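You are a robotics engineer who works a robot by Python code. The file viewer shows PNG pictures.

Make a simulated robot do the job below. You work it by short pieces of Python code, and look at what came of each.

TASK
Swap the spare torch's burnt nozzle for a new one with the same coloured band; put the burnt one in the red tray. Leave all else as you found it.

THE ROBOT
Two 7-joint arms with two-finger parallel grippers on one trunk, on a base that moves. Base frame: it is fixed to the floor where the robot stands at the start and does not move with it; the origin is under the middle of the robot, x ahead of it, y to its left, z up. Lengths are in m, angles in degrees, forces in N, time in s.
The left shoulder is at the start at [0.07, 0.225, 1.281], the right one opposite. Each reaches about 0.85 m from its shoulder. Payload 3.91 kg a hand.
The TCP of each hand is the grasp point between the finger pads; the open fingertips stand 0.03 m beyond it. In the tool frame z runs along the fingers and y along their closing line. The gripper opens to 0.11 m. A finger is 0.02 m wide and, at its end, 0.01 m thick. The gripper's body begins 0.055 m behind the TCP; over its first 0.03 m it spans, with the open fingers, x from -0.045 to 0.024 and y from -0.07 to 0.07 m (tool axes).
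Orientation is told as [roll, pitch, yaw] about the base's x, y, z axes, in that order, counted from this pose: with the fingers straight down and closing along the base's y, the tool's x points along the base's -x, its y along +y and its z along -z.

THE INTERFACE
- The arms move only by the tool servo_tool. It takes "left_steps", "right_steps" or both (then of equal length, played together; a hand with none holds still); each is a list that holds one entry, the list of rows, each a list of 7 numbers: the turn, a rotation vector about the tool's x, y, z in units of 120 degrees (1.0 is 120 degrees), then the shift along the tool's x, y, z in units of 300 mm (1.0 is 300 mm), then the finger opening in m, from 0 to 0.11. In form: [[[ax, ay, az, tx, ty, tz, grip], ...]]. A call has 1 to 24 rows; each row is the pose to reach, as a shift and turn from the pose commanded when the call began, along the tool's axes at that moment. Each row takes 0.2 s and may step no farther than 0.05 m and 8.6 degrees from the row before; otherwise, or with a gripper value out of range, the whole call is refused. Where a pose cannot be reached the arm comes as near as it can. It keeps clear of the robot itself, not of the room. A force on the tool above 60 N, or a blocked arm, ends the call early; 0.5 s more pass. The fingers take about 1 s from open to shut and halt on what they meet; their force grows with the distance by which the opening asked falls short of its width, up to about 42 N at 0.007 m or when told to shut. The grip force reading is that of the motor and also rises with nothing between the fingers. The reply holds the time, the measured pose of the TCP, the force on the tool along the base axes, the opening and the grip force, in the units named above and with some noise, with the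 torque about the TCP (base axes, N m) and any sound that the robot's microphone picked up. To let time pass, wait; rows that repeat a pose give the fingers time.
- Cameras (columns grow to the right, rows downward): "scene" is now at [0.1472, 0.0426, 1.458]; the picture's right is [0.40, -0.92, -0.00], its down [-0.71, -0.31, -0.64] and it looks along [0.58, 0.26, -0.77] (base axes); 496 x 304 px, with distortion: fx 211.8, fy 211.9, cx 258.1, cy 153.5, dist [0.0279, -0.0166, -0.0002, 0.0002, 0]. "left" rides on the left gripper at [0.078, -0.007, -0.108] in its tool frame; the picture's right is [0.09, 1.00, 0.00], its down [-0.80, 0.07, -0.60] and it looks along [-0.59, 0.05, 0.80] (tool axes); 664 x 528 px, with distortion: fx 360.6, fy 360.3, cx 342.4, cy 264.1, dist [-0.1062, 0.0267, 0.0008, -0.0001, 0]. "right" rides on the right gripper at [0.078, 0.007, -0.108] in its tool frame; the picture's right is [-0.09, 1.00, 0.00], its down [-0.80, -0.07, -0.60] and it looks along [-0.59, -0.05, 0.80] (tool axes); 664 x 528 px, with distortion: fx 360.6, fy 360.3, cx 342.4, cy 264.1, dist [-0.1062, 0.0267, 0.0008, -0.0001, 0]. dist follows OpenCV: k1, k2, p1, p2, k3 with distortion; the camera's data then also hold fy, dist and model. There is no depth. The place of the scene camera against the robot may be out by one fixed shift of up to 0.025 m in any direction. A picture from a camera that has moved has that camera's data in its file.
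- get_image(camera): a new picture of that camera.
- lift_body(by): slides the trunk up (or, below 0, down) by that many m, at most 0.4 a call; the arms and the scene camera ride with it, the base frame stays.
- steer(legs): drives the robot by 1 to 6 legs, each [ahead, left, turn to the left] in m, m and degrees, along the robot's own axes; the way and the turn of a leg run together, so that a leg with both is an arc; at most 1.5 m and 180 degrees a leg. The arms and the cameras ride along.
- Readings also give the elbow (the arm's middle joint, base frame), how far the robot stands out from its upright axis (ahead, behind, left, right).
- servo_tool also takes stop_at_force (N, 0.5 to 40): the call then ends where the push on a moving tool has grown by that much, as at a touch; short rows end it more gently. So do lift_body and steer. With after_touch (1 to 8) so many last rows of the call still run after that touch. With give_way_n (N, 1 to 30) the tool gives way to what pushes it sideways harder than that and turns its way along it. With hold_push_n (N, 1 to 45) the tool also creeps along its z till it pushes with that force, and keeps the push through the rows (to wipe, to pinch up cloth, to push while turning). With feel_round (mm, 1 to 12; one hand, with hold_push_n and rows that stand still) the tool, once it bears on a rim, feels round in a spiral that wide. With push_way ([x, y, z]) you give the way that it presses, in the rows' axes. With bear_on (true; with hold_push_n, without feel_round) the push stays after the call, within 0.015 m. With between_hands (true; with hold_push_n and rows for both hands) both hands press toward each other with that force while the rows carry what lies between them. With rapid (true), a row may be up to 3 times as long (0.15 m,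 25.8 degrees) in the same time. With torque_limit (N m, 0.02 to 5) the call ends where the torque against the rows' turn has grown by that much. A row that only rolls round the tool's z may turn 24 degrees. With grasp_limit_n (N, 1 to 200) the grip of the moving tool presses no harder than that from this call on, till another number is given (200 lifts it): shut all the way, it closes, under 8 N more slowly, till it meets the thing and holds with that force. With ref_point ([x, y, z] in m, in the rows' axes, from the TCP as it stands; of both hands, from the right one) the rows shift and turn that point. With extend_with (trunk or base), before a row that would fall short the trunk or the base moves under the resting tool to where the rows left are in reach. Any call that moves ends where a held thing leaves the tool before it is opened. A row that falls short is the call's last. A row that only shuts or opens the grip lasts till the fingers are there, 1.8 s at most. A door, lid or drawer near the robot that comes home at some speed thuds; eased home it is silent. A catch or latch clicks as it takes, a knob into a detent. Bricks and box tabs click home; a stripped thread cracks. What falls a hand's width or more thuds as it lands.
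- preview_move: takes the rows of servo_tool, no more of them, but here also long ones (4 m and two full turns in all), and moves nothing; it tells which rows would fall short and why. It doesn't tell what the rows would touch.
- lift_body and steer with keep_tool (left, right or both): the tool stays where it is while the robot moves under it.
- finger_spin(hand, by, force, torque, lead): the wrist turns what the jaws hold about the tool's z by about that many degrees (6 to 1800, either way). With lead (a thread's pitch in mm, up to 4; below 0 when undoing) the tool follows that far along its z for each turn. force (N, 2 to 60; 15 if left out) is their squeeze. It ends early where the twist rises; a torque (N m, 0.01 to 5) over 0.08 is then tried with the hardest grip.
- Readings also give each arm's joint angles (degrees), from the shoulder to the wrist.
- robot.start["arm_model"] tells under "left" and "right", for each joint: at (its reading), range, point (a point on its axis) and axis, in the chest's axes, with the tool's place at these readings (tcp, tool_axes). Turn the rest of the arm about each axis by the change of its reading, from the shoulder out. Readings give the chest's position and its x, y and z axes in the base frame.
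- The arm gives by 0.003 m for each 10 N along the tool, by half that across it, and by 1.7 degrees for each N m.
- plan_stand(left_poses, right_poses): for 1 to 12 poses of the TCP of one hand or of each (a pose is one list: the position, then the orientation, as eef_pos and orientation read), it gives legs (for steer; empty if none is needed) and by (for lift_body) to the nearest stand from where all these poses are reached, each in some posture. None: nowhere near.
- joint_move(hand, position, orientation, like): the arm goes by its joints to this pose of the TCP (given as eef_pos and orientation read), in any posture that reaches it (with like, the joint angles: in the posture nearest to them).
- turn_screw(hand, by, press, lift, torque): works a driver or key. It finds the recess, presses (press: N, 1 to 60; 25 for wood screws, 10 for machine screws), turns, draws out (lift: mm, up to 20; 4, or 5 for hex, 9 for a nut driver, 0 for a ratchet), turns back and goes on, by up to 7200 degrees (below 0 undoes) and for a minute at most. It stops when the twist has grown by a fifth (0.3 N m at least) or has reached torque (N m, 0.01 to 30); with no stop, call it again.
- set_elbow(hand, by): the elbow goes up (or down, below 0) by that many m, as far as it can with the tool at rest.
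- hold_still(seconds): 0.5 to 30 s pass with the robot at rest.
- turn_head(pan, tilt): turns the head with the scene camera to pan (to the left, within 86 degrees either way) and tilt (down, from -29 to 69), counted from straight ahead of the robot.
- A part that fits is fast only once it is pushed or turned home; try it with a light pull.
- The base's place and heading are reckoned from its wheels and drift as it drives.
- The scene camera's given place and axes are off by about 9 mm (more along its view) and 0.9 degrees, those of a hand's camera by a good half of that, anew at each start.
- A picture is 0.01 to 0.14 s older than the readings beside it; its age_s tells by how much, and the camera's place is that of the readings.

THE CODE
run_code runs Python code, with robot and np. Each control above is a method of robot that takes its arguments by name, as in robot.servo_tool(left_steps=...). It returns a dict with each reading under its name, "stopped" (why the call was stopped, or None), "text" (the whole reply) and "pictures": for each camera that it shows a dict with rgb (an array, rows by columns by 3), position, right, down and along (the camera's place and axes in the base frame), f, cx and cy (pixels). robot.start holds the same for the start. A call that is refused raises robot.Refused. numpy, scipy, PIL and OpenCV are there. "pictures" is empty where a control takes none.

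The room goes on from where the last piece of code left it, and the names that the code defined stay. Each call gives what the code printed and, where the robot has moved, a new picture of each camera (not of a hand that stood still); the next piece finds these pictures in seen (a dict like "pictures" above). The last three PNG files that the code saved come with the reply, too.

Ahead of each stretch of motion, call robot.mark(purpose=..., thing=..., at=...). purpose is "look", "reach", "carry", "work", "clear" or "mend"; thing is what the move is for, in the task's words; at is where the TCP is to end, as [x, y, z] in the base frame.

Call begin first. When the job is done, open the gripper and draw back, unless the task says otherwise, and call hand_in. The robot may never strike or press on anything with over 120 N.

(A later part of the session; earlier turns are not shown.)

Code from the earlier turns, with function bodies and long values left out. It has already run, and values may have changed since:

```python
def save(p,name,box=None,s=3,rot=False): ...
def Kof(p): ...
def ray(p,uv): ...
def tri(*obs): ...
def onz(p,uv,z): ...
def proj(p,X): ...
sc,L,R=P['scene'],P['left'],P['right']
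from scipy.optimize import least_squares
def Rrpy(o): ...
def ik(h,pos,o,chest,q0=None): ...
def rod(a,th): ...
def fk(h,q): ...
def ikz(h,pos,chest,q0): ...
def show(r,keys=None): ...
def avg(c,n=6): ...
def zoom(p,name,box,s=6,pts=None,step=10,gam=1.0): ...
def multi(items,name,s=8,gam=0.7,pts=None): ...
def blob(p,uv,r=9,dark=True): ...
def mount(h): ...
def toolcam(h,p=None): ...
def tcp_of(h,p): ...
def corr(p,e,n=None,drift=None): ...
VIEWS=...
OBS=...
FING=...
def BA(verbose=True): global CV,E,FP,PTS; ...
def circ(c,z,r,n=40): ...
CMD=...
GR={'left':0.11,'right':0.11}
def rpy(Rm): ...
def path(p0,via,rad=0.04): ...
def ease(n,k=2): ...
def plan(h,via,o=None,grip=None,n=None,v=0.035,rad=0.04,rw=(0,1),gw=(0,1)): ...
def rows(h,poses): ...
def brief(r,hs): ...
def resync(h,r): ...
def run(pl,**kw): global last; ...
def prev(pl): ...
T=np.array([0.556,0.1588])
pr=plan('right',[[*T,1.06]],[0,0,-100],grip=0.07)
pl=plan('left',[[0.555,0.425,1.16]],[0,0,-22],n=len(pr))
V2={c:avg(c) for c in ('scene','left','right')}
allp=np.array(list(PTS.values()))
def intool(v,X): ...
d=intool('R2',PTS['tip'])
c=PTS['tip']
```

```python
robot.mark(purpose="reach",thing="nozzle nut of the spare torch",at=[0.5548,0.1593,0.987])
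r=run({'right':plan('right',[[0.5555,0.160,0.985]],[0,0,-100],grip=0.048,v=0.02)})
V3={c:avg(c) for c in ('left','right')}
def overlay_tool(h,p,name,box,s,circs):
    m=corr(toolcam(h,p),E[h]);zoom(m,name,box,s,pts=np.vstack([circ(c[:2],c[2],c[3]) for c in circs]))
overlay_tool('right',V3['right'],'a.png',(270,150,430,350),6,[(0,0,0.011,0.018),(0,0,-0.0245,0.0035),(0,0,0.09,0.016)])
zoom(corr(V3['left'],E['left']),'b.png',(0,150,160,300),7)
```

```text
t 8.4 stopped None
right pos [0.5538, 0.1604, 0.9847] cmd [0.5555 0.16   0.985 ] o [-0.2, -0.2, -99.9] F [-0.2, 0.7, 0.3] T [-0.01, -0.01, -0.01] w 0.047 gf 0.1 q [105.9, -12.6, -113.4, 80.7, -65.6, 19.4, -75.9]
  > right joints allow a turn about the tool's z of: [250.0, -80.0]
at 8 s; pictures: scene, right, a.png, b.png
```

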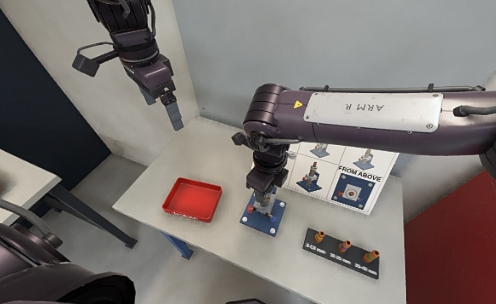

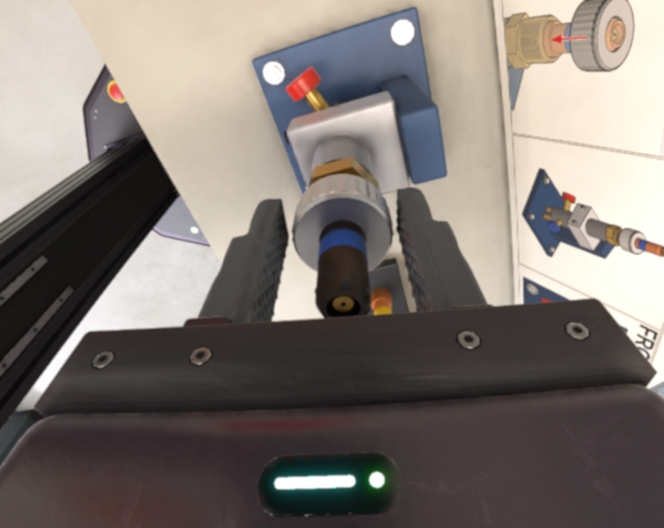

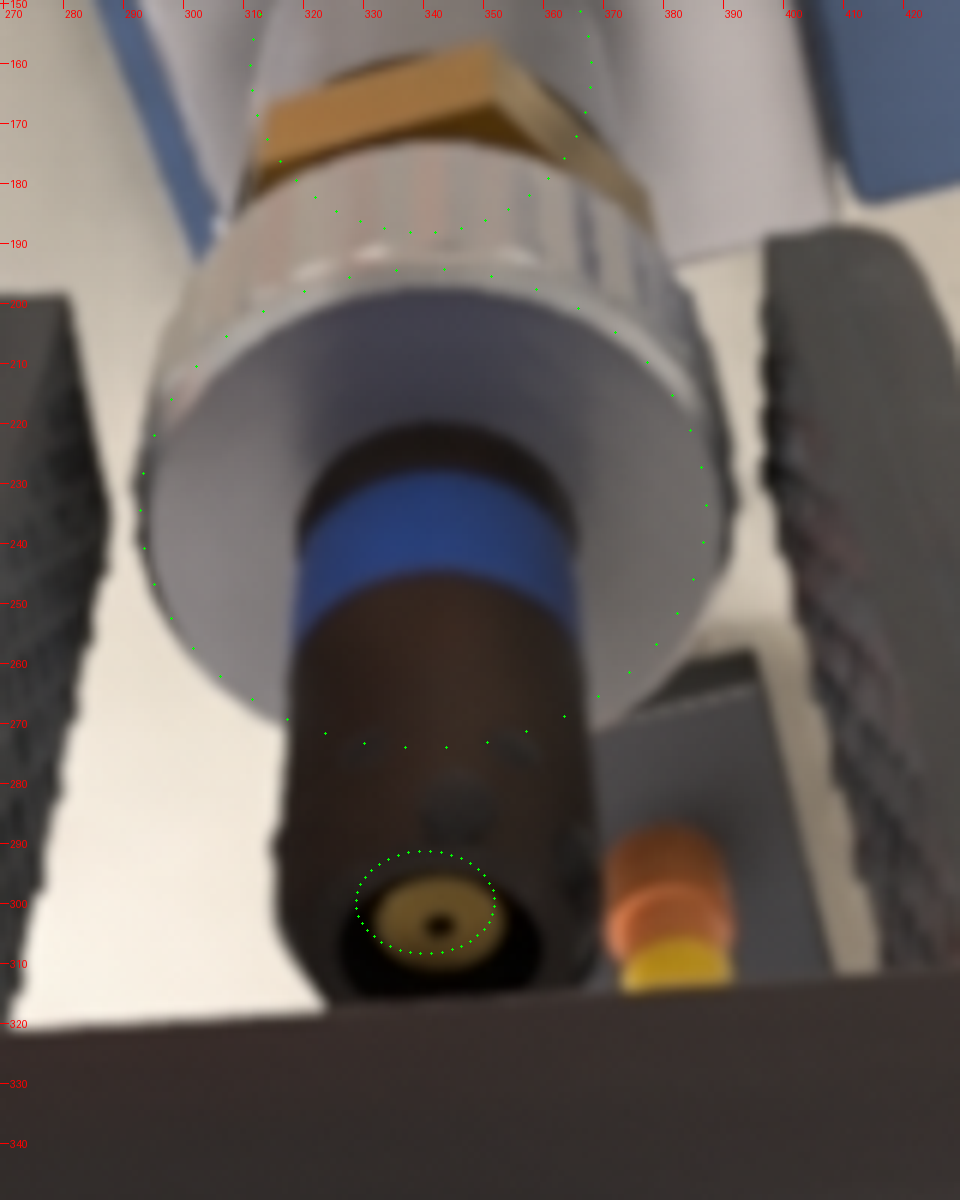

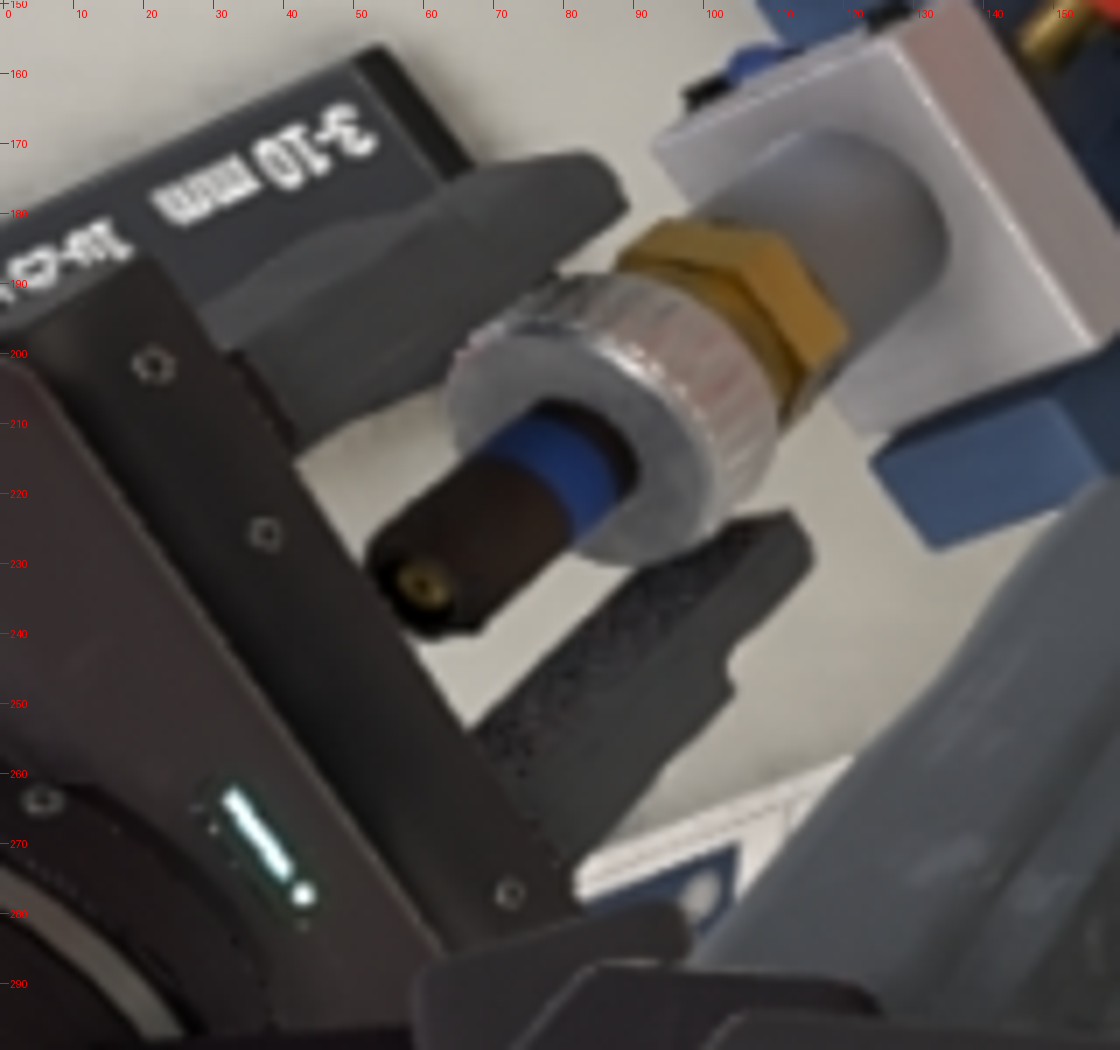

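```python
VIEWS['R3']=('right',V3['right'],False)
OBS['R3']=dict(bFL=blob(V3['right'],(402,32),17,False),bNL=blob(V3['right'],(273,73),15,False),tip=(342.7,303.6))
print(OBS['R3'])
FING.append(('right',0.047,[(280.5,198.5),(288,237),(397,188.7),(396.5,227.5)]))
BA()
d=intool('R3',PTS['tip']);print(d,tcp_of('right',V3['right'])[1]@d,tcp_of('right',V3['right'])[0])
zoom(V3['right'],'a.png',(495,0,645,85),8)
c=PTS['tip']
zoom(CV['R3'],'b.png',(280,130,410,320),6,pts=np.r_[circ(c,0.976,0.018),circ(c,0.958,0.0195),circ(c,PTS['cNL'][2],0.016),circ(c,c[2],0.0075)])
```

```text
{'bFL': (np.float64(402.07), np.float64(31.76)), 'bNL': (np.float64(273.18), np.float64(72.53)), 'tip': (342.7, 303.6)}
L0 [ 0.53  0.09  0.18 -0.   -0.02  0.01] {}
R0 [-0.52 -0.07 -0.05 -0.    0.01  0.01] {}
S0 [-0.05 -0.04 -0.03 -0.01  0.   -0.  ] {}
L1 [-0.36 -0.16 -0.64  0.01  0.03 -0.03] {}
R1 [ 0.19  0.36 -0.01  0.   -0.01  0.02] {}
S1 [ 0.05  0.03  0.04 -0.   -0.01  0.  ] {}
R2 [ 0.37 -0.77  0.11 -0.04 -0.05 -0.  ] {}
L2 [-0.31  0.39 -0.16  0.02  0.01  0.  ] {'cFL': (0.5, -0.2)}
R3 [0.09 0.11 0.54 0.02 0.03 0.  ] {}
left 0.11 [[-0.1, 0.0], [-0.1, 0.2], [-0.0, -0.2], [0.2, 0.1]]
right 0.11 [[0.3, 0.3], [-0.4, -0.2], [0.5, 0.3], [-0.3, 0.1]]
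right 0.047 [[0.1, -0.4], [0.3, -0.7], [-0.7, -0.1], [-0.2, 0.5]]
cost 28.903666758690584 drift [-0.51 -0.29 -0.01] fp [ 9.5   0.62 30.25]
left [ 0.13  3.2  -4.17  0.37  0.2   0.43]
right [-0.1   1.98  3.1  -0.12  0.39  0.16]
scene [ 4.5  -1.77 -3.35 -0.27  1.09 -0.4 ]
bFL [0.6105 0.2083 0.8095] [0.6 0.6 1.5]
bFR [0.613  0.1144 0.8095] [0.8 0.8 1.5]
bNL [0.5165 0.2062 0.8095] [0.6 0.6 1.5]
bNR [0.5187 0.1123 0.8095] [0.6 0.7 1.5]
btip [ 0.5501 -0.09    0.8683] [1.  1.1 1.9]
cFL [0.5884 0.1853 0.8974] [0.6 0.6 1.3]
cNL [0.5303 0.1844 0.8974] [0.5 0.6 1.3]
cNR [0.5315 0.1342 0.8973] [0.6 0.6 1.3]
pFR [0.609  0.1418 0.9078] [0.7 0.7 1.4]
pNR [0.5908 0.1415 0.907 ] [0.6 0.6 1.4]
rFL [0.5724 0.0148 0.8089] [0.7 0.8 1.7]
scrL [0.5285 0.1788 0.8864] [0.6 0.6 1.4]
scrR [0.5298 0.1403 0.8855] [0.6 0.6 1.3]
tip [0.5545 0.1592 1.0118] [0.5 0.7 1.2]
ytip [ 0.5486 -0.0201  0.8621] [0.7 0.8 1.5]
[-0.0002622   0.00071584 -0.02619801] [ 0.00070579 -0.00031506  0.02619993] [0.55379998 0.15934718 0.98501705]
at 8 s; pictures: a.png, b.png
```

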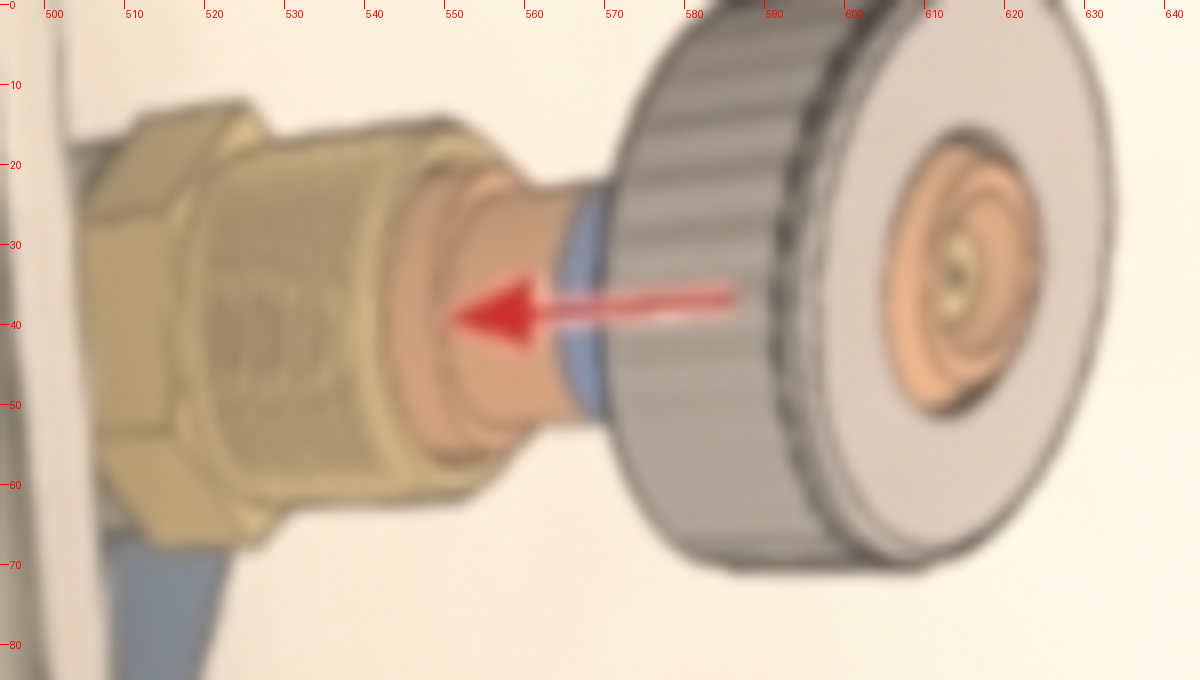

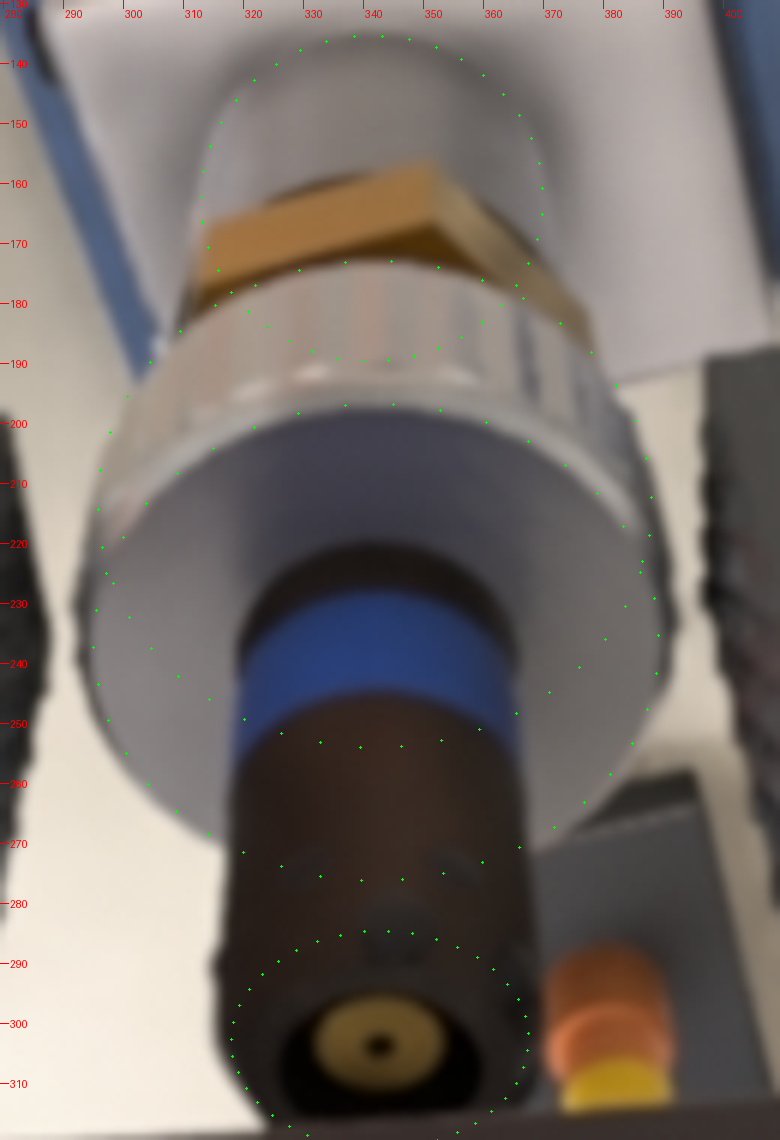

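```python
robot.mark(purpose="work",thing="nozzle nut: unscrew",at=[0.5545,0.1593,0.988])
r=robot.finger_spin(hand='right',by=-360,force=25,torque=1.2,lead=-1.5);print(r['text'])
V4={c:avg(c) for c in ('left','right')}
zoom(corr(V4['left'],E['left']),'b.png',(0,150,160,300),7)
```

```text
time_s: 26.6
left_eef_pos: [0.5539, 0.4222, 1.16]
left_orientation: [-0.1, -0.2, -21.8]
left_wrist_force: [0.3, -0.2, 1.1]
left_mean force: [-0.02, 0.15, -0.17]
left_wrist_torque: [0.04, 0.0, 0.0]
left_width: 0.1101
left_gripper_force: 0.1
left_joint angles: [-9.9, 131.2, 11.0, 111.0, -70.9, 36.4, 103.6]
left_elbow: [0.2581, 0.4822, 1.4784]
right_eef_pos: [0.5535, 0.1616, 0.9887]
right_orientation: [-0.1, 0.1, -99.4]
right_wrist_force: [0.3, -0.3, 0.7]
right_mean force: [0.01, -0.25, -1.84]
right_wrist_torque: [0.01, 0.01, 0.03]
right_width: 0.0564
right_gripper_force: 0.0
right_joint angles: [101.7, -11.3, -108.3, 79.0, -71.6, 14.9, -79.7]
right_elbow: [0.4937, -0.115, 1.3342]
trunk travel left (down, up): [-0.776, 0.164]
robot x, y, heading: [0.1353, 0.0384, -0.1]
stands out: [0.477, 0.265, 0.531, 0.287]
chest position: [0.1414, 0.037, 1.2809]
chest axes: [[1.0, -0.0021, -0.0039], [0.0021, 1.0, -0.0024], [0.0039, 0.0024, 1.0]]
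head pan, tilt: [23.7, 50.3]
fingers rolled: -360.0
strokes: 3
at 27 s; pictures: scene, right, b.png
```

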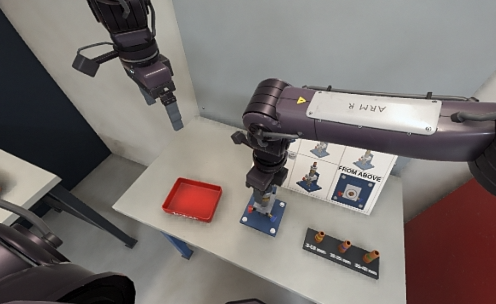

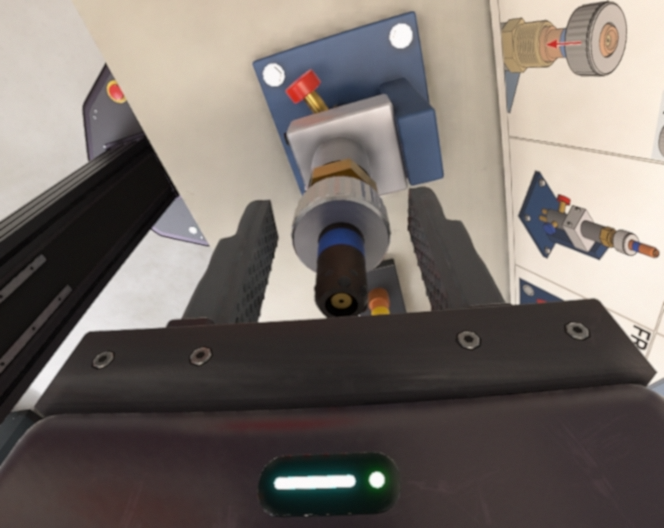

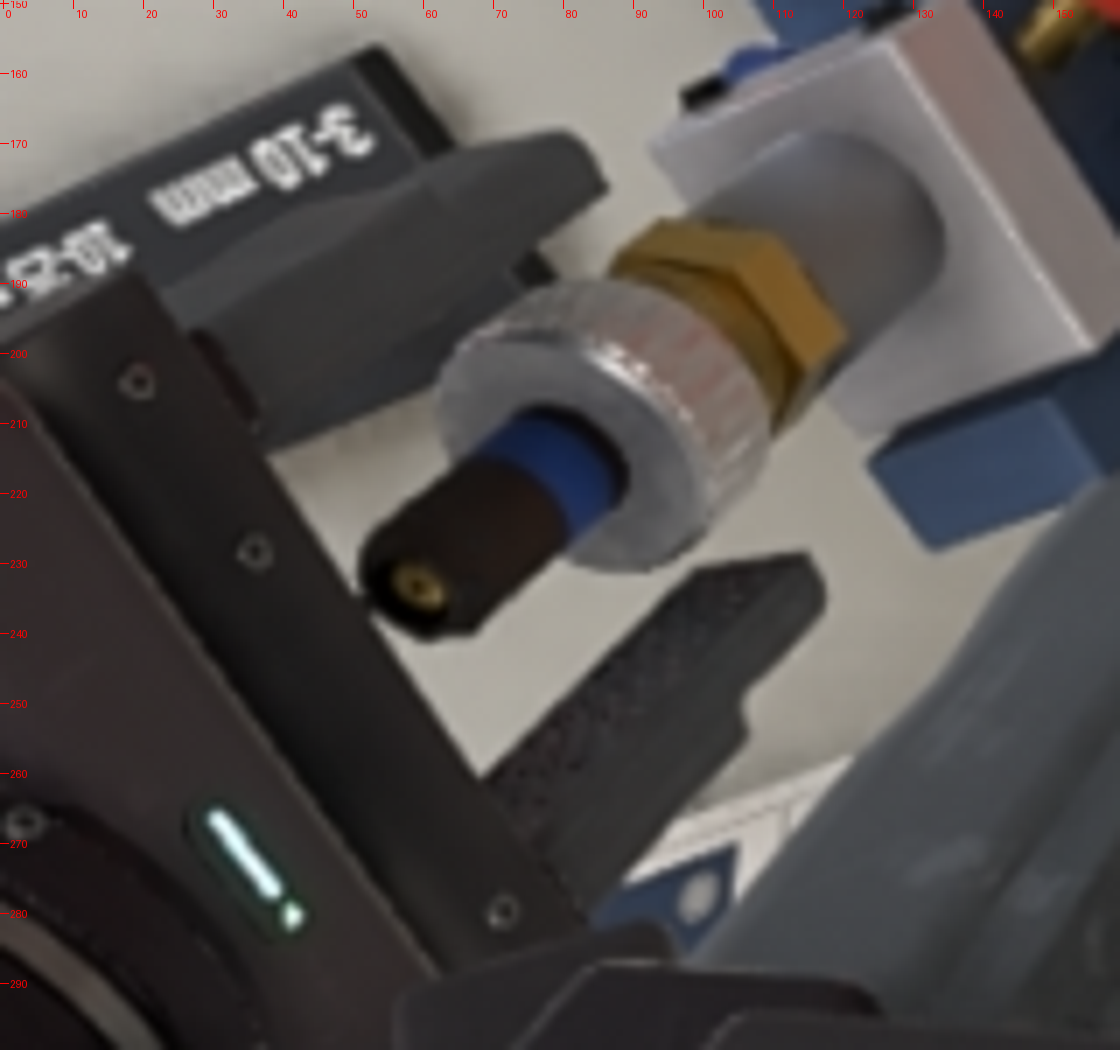

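```python
from scipy.ndimage import map_coordinates
def locate(h,p,obs,rotsd=0.1):
    # camera pose of this picture in the fitted world, from known points
    def f(n):
        q=corr(p,E[h],n);return np.r_[(proj(q,np.array([PTS[k] for k in obs]))-np.array(list(obs.values()))).ravel()/0.3,n/[1,1,1,rotsd,rotsd,rotsd]]
    s=least_squares(f,np.zeros(6));q=corr(p,E[h],s.x);m=corr(toolcam(h),E[h])
    Rm=np.array([q['right'],q['down'],q['along']]).T@np.array([m['right'],m['down'],m['along']])
    t=q['position']-Rm@m['position'];print('tcp',t.round(4),rpy(Rm).round(2),'n',s.x.round(2),'cost',round(s.cost,1));return q,t,Rm
def autoobs(h,p,names=('bFL','bNL'),r=16):
    q=corr(p,E[h]);return {n:blob(p,proj(q,PTS[n])[0],r,False) for n in names}
def prof(q,rad,zs):
    c=PTS['tip'];a0=np.arctan2(q['position'][1]-c[1],q['position'][0]-c[0]);g=q['rgb'].astype(float).mean(2);out=[]
    for z in zs:
        a=a0+np.linspace(-.3,.3,9);uv=proj(q,np.c_[c[0]+rad*np.cos(a),c[1]+rad*np.sin(a),np.full(9,z)])
        out.append(map_coordinates(g,[uv[:,1],uv[:,0]],order=3).mean())
    return np.array(out)
def nutz(q):
    zs=np.arange(0.955,0.968,0.0001);a=zs[np.argmax(np.gradient(prof(q,0.0195,zs)))]
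    zs=np.arange(0.973,0.986,0.0001);b=zs[np.argmin(np.gradient(prof(q,0.018,zs)))];c=zs[np.argmin(np.gradient(prof(q,0.0085,zs)))]
    return round(a,4),round(b,4),round(c,4)
o=autoobs('right',V4['right']);o['tip']=blob(V4['right'],(341,300),4);print(o)
q4,t4,_=locate('right',V4['right'],o)
q3,t3,_=locate('right',V3['right'],OBS['R3'])
print(nutz(q3),nutz(q4))
```

```text
{'bFL': (np.float64(400.51), np.float64(35.44)), 'bNL': (np.float64(273.2), np.float64(74.49)), 'tip': (np.float64(340.89), np.float64(300.92))}
tcp [0.5548 0.161  0.9886] [-3.000e-02  1.000e-02 -9.944e+01] n [-0.77 -0.02 -0.81 -0.02  0.07 -0.01] cost 1.0
tcp [0.5538 0.1595 0.9856] [ -0.14  -0.14 -99.88] n [ 0.16  0.08  0.57  0.03  0.06 -0.01] cost 0.5
(np.float64(0.9582), np.float64(0.9764), np.float64(0.9757)) (np.float64(0.9594), np.float64(0.9778), np.float64(0.9772))
at 27 s; pictures: none, as the robot has not moved
```

```python
CMD['right']=[t4.copy(),_.copy()];CMD['right'][1]=Rrpy([-0.05,0.03,-99.44]);GR['right']=0.056
robot.mark(purpose="work",thing="nozzle nut: unscrew",at=[0.5545,0.1593,0.995])
r=run({'right':plan('right',[[0.5545,0.1594,0.9876]],grip=0.046,n=2)})
r=robot.finger_spin(hand='right',by=-1800,force=20,torque=1.0,lead=-1.5);brief(r,['right'])
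V5={c:avg(c) for c in ('left','right')}
zoom(corr(V5['left'],E['left']),'b.png',(0,150,160,300),7)
```

```text
t 27.6 stopped None
right pos [0.5537, 0.1591, 0.988] cmd [0.5545 0.1594 0.9876] o [-0.3, -0.1, -99.4] F [0.2, -0.7, 0.4] T [0.01, 0.01, 0.02] w 0.0465 gf 0.1 q [101.6, -11.2, -108.4, 79.0, -71.6, 15.1, -79.9]
  > right joints allow a turn about the tool's z of: [250.0, -100.0]
t 79.8 stopped it has come off its thread and is still held
right pos [0.5538, 0.1609, 0.9972] cmd [0.5545 0.1594 0.9876] o [-0.4, -0.1, -17.7] F [-0.2, 0.1, -1.0] T [0.01, 0.01, 0.03] w 0.0363 gf 20.9 q [110.7, -14.1, -116.5, 81.7, -61.5, 24.2, -155.2]
  > fingers rolled: -1160.0
  > strokes: 7
  > stopped: it has come off its thread and is still held
at 80 s; pictures: scene, right, b.png
```

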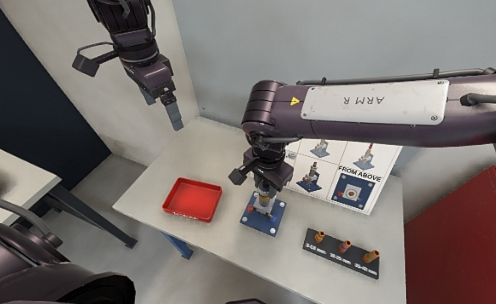

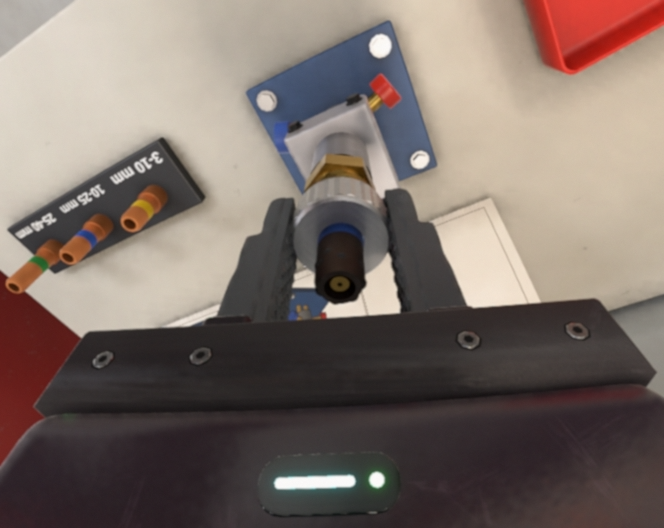

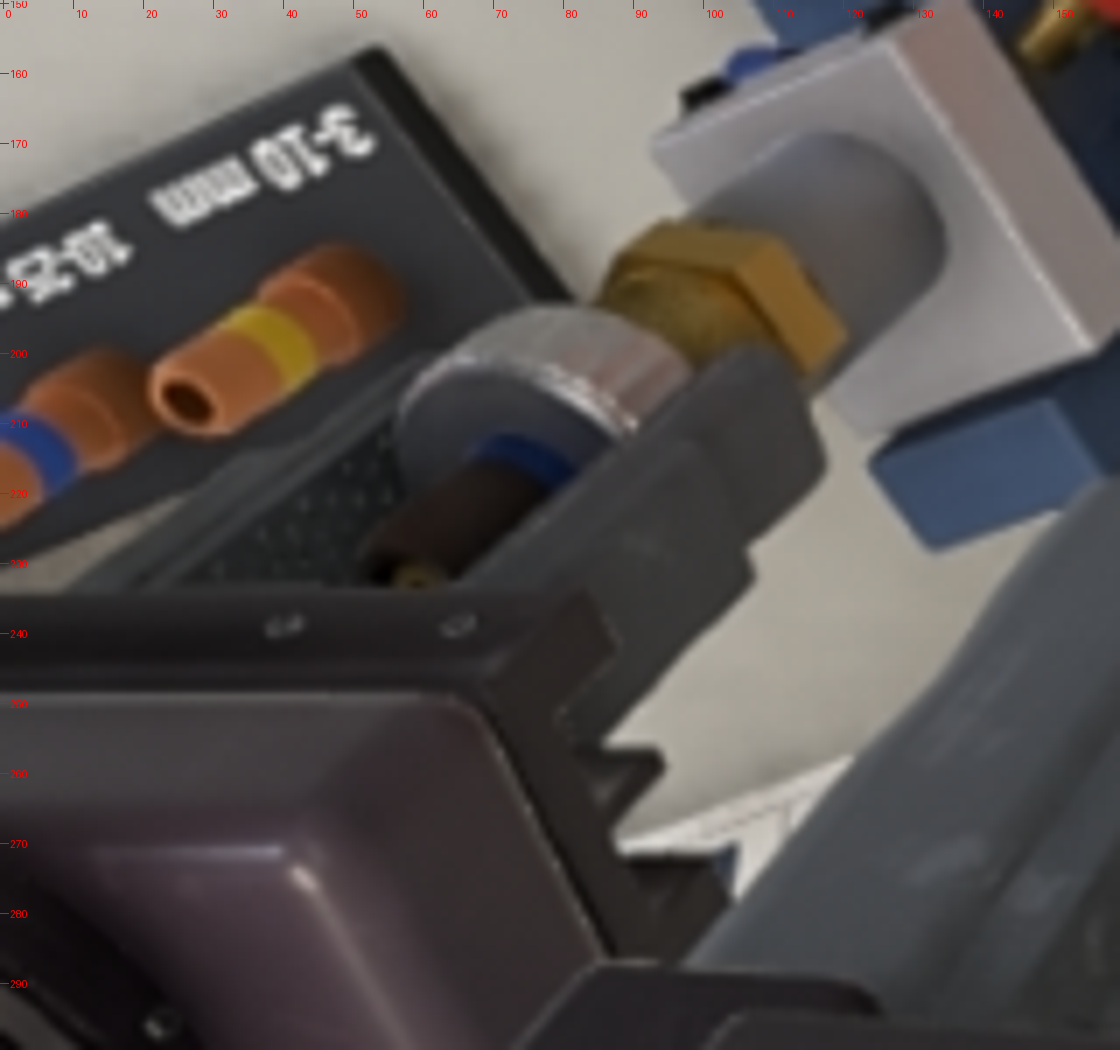

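```python
r5=r
o=autoobs('right',V5['right'],('bFL','bNL','bNR'),15);o['tip']=blob(V5['right'],(339.5,285),4);o['ytip']=blob(V5['right'],(128,223),6);o['btip']=blob(V5['right'],(66,257),6);print(o)
q5,t5,R5=locate('right',V5['right'],o)
c=PTS['tip']
zoom(q5,'a.png',(240,20,450,320),4,pts=np.r_[np.array(list(PTS.values())),circ(c,0.985,0.018),circ(c,0.967,0.0195)])
zoom(q5,'b.png',(40,160,220,280),6,pts=np.array(list(PTS.values())))
```

```text
{'bFL': (np.float64(419.73), np.float64(159.56)), 'bNL': (np.float64(379.99), np.float64(45.41)), 'bNR': (np.float64(265.64), np.float64(100.55)), 'tip': (np.float64(339.45), np.float64(284.03)), 'ytip': (np.float64(129.37), np.float64(223.54)), 'btip': (np.float64(67.36), np.float64(257.2))}
tcp [0.5535 0.16   0.9963] [ -0.28  -0.16 -17.69] n [-1.35 -1.52 -1.15  0.14 -0.25  0.04] cost 14.9
at 80 s; pictures: a.png, b.png
```

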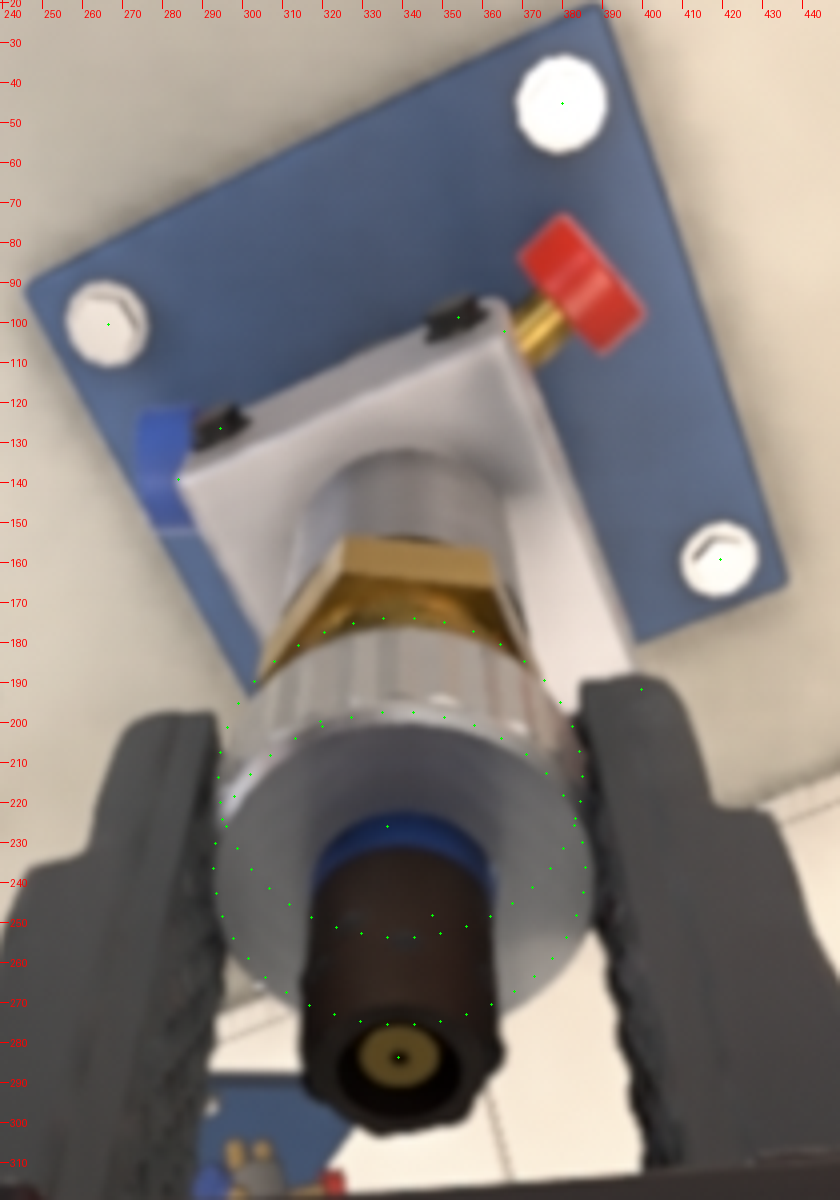

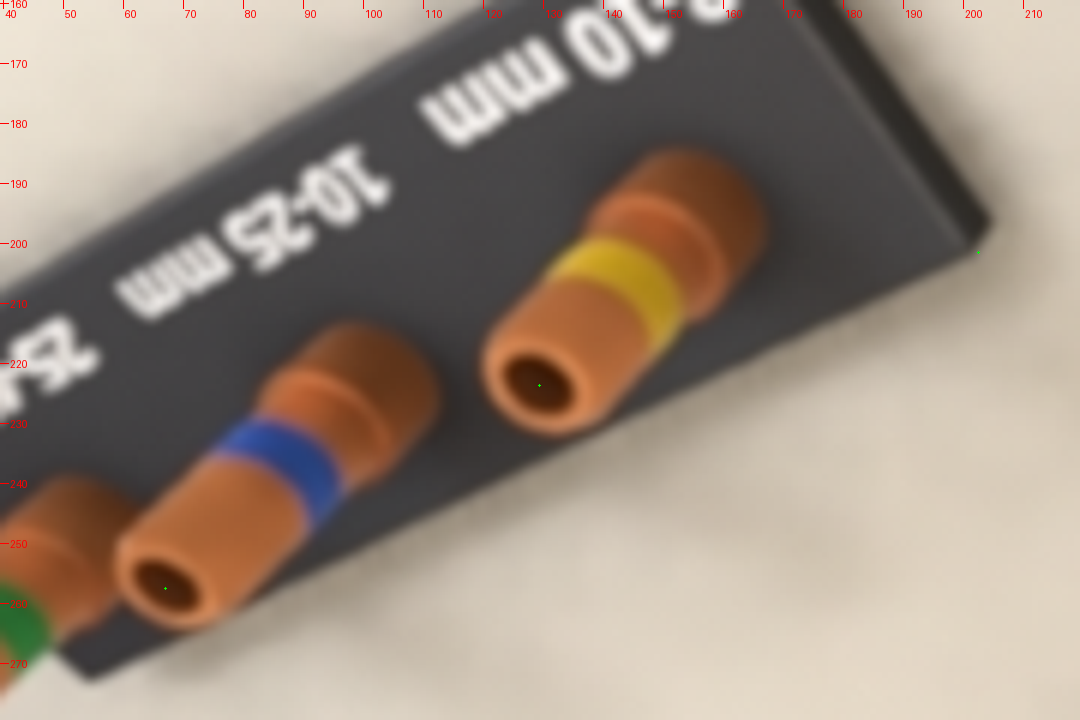

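```python
VIEWS['R5']=('right',V5['right'],False);OBS['R5']=dict(o);OBS['R5'].update(bFL=(419.4,159.2),bNR=(266,100.4),cNR=(283.5,139.5),scrL=(353.3,99),scrR=(294.2,126.3))
print('cabinet foot',onz(R,(212,106),0))
for uv in[(495,196),(410,230)]:
    o_,d_=ray(corr(V2['scene'],E['scene']),uv);print(o_+d_*(-0.47-o_[1])/d_[1])
ch=np.array(r5['chest position'])
for p in([0.46,-0.25,1.06],[0.42,-0.25,1.06],[0.5,-0.29,1.06],[0.40,-0.2,1.06]): print(p,ikz('right',p,ch,np.array(r5['right_joint angles'])))
CMD['right']=[np.array([0.5536,0.1603,0.9967]),Rrpy([-0.35,-0.1,-17.7])];GR['right']=0.029
NUTOFF=[CMD['right'][0].copy(),CMD['right'][1].copy()]
robot.mark(purpose="carry",thing="nozzle nut: lift off the torch and hold aside",at=[0.554,0.16,1.055])
r=run({'right':plan('right',[[0.554,0.160,1.055]],n=8)},stop_at_force=6)
```

```text
cabinet foot [ 0.4481 -0.4436  0.    ]
[ 0.85075526 -0.47        0.89790145]
[ 0.91376392 -0.47        0.45038101]
[0.46, -0.25, 1.06] (array([ 140.,   73., -134.,  138.,  -84.,   12.]), 0.0, array([ 0.28, -0.47,  1.35]), 'yaw0', 150)
[0.42, -0.25, 1.06] (array([ 154.,   76., -147.,  144.,  -84.,   14.]), 7.7, array([ 0.26, -0.48,  1.35]), 'yaw0', 152)
[0.5, -0.29, 1.06] (array([ 141.,   73., -138.,  127.,  -84.,   12.]), 0.0, array([ 0.28, -0.47,  1.35]), 'yaw0', 138)
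[0.4, -0.2, 1.06] (array([ 126.,   67., -118.,  144.,  -84.,   18.]), 27.5, array([ 0.32, -0.46,  1.35]), 'yaw0', 164)
t 82.6 stopped None
right pos [0.554, 0.1616, 1.0554] cmd [0.554 0.16  1.055] o [-0.4, -0.1, -17.7] F [-0.4, -1.2, -1.4] T [-0.03, -0.03, -0.04] w 0.0365 gf 41.1 q [117.3, -12.1, -112.1, 83.1, -65.4, 29.8, -156.1]
  > right joints allow a turn about the tool's z of: [330.0, -20.0]
at 83 s; pictures: scene, right
```

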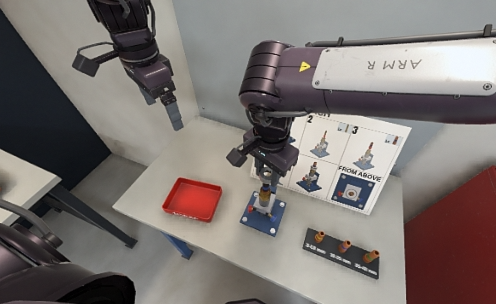

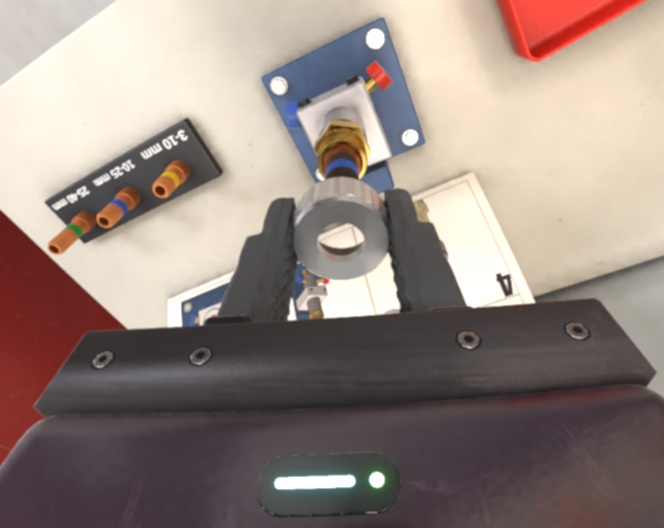

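```python
V6={c:avg(c) for c in ('left','right')}
VIEWS['R6']=('right',V6['right'],False);o=autoobs('right',V6['right'],('bFL','bNL','bNR'),13);o['ytip']=blob(V6['right'],(160,190),5);o['btip']=blob(V6['right'],(103,220),5);OBS['R6']=o
BA()
zoom(corr(V6['left'],E['left']),'b.png',(30,150,160,260),8)
PARK=[0.45,-0.285,1.05]
print(ikz('right',PARK,ch,np.array(r5['right_joint angles'])))
prev({'right':plan('right',[[0.53,-0.05,1.065],PARK],[0,0,-70],rad=0.1)})
T=PTS['tip'][:2].copy();B=PTS['btip'].copy()
print([onz(CV['L1'],uv,0.83) for uv in [(275,19),(429,2),(427,119),(293,131)]],tri((CV['L1'],(294,130)),(CV['L2'],(268,136))),tri((CV['L1'],(294,130)),(CV['R6'],(528,59))))
for yaw in(-30,-60):
    prev({'left':plan('left',[[*T,1.1],[*T,1.02],[*T,1.12],[0.52,0.38,1.0],[0.52,0.38,0.89],[0.45,0.3,1.05],[0.48,0.0,1.05],[B[0],B[1],0.95],[B[0],B[1],0.88]],[0,0,yaw],n=24,rw=(0,0.2))})
```

```text
L0 [ 0.73  0.04  0.13  0.   -0.03  0.01] {}
R0 [-0.64 -0.02 -0.14 -0.    0.02  0.01] {}
S0 [-0.09 -0.03 -0.04 -0.01  0.01 -0.  ] {}
L1 [-0.07 -0.03 -0.63  0.    0.04 -0.02] {}
R1 [ 0.27  0.52  0.06  0.   -0.01  0.02] {'cNR': (0.1, 0.6)}
S1 [ 0.09  0.03  0.06 -0.01 -0.01  0.  ] {}
R2 [ 0.27 -0.33 -0.03 -0.03 -0.04  0.  ] {}
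L2 [-0.13  0.38 -0.07  0.01  0.01  0.01] {'cFL': (0.5, -0.3)}
R3 [0.04 0.39 0.97 0.04 0.04 0.01] {}
R5 [-0.17 -0.49 -0.68  0.02 -0.03  0.01] {}
R6 [-0.28 -0.45  0.43 -0.02  0.   -0.03] {}
left 0.11 [[-0.2, -0.1], [-0.2, 0.1], [0.0, -0.1], [0.2, 0.2]]
right 0.11 [[0.4, 0.3], [-0.4, -0.2], [0.5, 0.4], [-0.3, 0.1]]
right 0.047 [[0.2, -0.4], [0.4, -0.7], [-0.6, -0.0], [-0.2, 0.5]]
cost 33.95134443613743 drift [-0.24 -0.17 -0.02] fp [ 9.51  0.64 30.25]
left [ 0.12  3.36 -4.14  0.43  0.21  0.38]
right [-0.36  1.76  2.95 -0.2   0.47  0.17]
scene [ 2.18 -3.81 -3.94 -0.39  1.22 -0.51]
bFL [0.6103 0.2086 0.8103] [0.5 0.5 1.4]
bFR [0.6131 0.1149 0.8103] [0.8 0.7 1.4]
bNL [0.5166 0.2064 0.8103] [0.5 0.5 1.4]
bNR [0.5188 0.1126 0.8103] [0.5 0.5 1.4]
btip [ 0.5505 -0.0896  0.8685] [0.7 0.9 1.4]
cFL [0.5883 0.1858 0.8982] [0.5 0.5 1.2]
cNL [0.5304 0.1848 0.8981] [0.5 0.5 1.2]
cNR [0.5316 0.1346 0.8981] [0.5 0.5 1.2]
pFR [0.609  0.1422 0.9084] [0.6 0.6 1.3]
pNR [0.5909 0.1419 0.9076] [0.6 0.6 1.3]
rFL [0.5725 0.0154 0.8096] [0.6 0.7 1.6]
scrL [0.5287 0.179  0.8871] [0.5 0.5 1.3]
scrR [0.5299 0.1407 0.8861] [0.5 0.5 1.3]
tip [0.5546 0.1603 1.013 ] [0.4 0.5 1. ]
ytip [ 0.5488 -0.0196  0.8626] [0.6 0.7 1.4]
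(array([ 149.,   76., -147.,  136.,  -84.,   10.]), 11.6, array([ 0.26, -0.48,  1.34]), 'yaw0', 144)
right hand would fall short: row 15, 16 (row 15: joint 3, 5 at its end (1 is at the shoulder); short by 0.005 m and 0.0 degrees; another posture of the arm reaches the last pose; with extend_with the robot looks for a place from which the rows are in reach)
[array([0.464 , 0.3027, 0.83  ]), array([0.4352, 0.4582, 0.83  ]), array([0.5522, 0.4795, 0.83  ]), array([0.5798, 0.3232, 0.83  ])] (array([0.5741, 0.3259, 0.8439]), [0.0005, 0.0005]) (array([0.5787, 0.3237, 0.8237]), [0.0016, 0.0016])
left hand would fall short: row 4, 5, 6, 7, 8, 9, 16, 17, 18, 19, 20, 21, 22, 23, 24 (row 4: the arm would meet the other arm; short by 0.026 m and 1.0 degrees; no clear posture reaches the last pose from here; it does with the base 0.1 m ahead and 0.0 to the left and the trunk moved by 0.15; it does with the tool turned by [-8.0, -13.0, 0.0] degrees about the base axes; with extend_with the robot looks for a place from which the rows are in reach)
left hand would fall short: row 4, 5, 6, 7, 8, 16, 17, 18, 19, 20, 21, 22, 23, 24 (row 4: the arm would meet the other arm; short by 0.013 m and 2.0 degrees; no clear posture reaches the last pose from here; it does with the base 0.0 m ahead and -0.1 to the left; it does with the tool turned by [-4.0, -14.0, 0.0] degrees about the base axes; with extend_with the robot looks for a place from which the rows are in reach)
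at 83 s; pictures: scene, b.png
```

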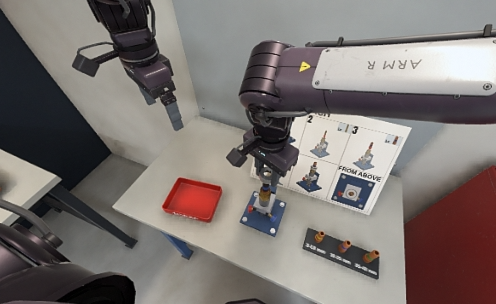

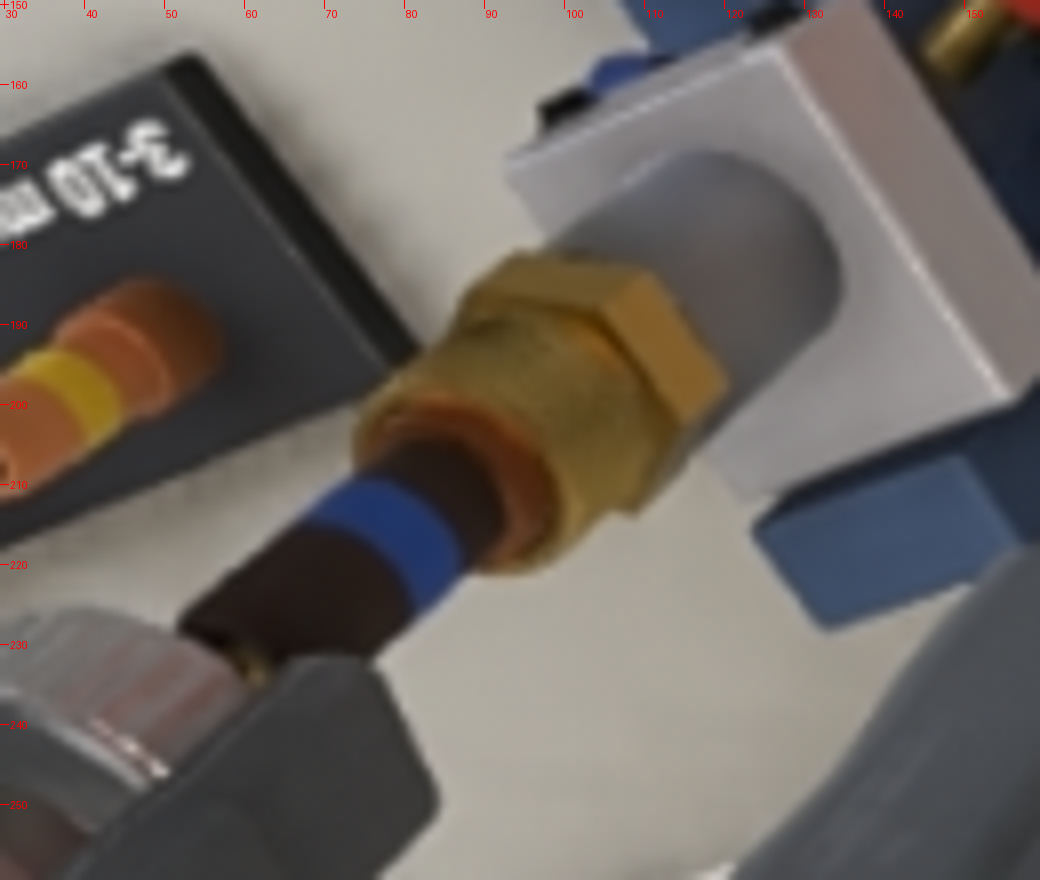

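```python
PARK=[0.475,-0.275,1.03]
pr=plan('right',[[0.54,0.05,1.065],PARK],[0,0,-65],rad=0.1);prev({'right':pr});print(len(pr))
prq=plan('right',[[0.54,0.05,1.065],PARK],[0,0,-65],rad=0.1,n=4);prq+= [prq[-1]]*20
for yaw in(-30,-60,-90):
    prev({'right':prq,'left':plan('left',[[*T,1.1],[*T,1.02],[*T,1.12],[0.52,0.38,1.0],[0.52,0.38,0.89],[0.45,0.3,1.05],[0.48,0.0,1.05],[B[0],B[1],0.95],[B[0],B[1],0.88]],[0,0,yaw],n=24,rw=(0,0.2))})
c=PTS['tip']
q=corr(V6['left'],E['left']);o={k:OBS['L2'][k] for k in('bNL','bNR','bFL')};print(o,{k:blob(V6['left'],v,9,False) for k,v in o.items()},{k:blob(V2['left'],v,9,False) for k,v in o.items()})
zoom(CV['R6'],'a.png',(300,90,390,200),9,pts=np.r_[circ(c,0.968,0.0135),circ(c,0.974,0.0105)])
zoom(CV['R5'],'b.png',(50,200,130,275),12,pts=np.r_[circ(B,B[2],0.007),circ(B,0.8096,0.0105),circ(B,0.826,0.0105)])
```

```text
every row is in reach
15
left hand would fall short: row 18, 19, 20, 21, 22, 23, 24 (row 18: joint 1, 2 at its end (1 is at the shoulder); short by 0.024 m and 0.0 degrees; no clear posture reaches the last pose from here; it does with the base 0.1 m ahead and 0.0 to the left and the trunk moved by 0.15; it does with the tool turned by [-8.0, -13.0, 0.0] degrees about the base axes; with extend_with the robot looks for a place from which the rows are in reach)
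left hand would fall short: row 18, 19, 20, 21, 22, 23, 24 (row 18: joint 1, 2 at its end (1 is at the shoulder); short by 0.024 m and 0.0 degrees; no clear posture reaches the last pose from here; it does with the base 0.0 m ahead and -0.1 to the left; it does with the tool turned by [-4.0, -14.0, 0.0] degrees about the base axes; with extend_with the robot looks for a place from which the rows are in reach)
left hand would fall short: row 18, 19, 20, 21, 22, 23, 24 (row 18: joint 1, 2 at its end (1 is at the shoulder); short by 0.024 m and 0.0 degrees; the last pose is in reach with the trunk moved by 0.1 m; with extend_with the robot looks for a place from which the rows are in reach)
{'bNL': (168.2, 115.6), 'bNR': (109.8, 141.3), 'bFL': (205, 180.2)} {'bNL': (np.float64(166.97), np.float64(115.69)), 'bNR': (np.float64(102.0), np.float64(146.02)), 'bFL': (np.float64(204.4), np.float64(180.99))} {'bNL': (np.float64(167.36), np.float64(115.92)), 'bNR': (np.float64(102.36), np.float64(146.23)), 'bFL': (np.float64(204.79), np.float64(180.93))}
at 83 s; pictures: scene, a.png, b.png
```

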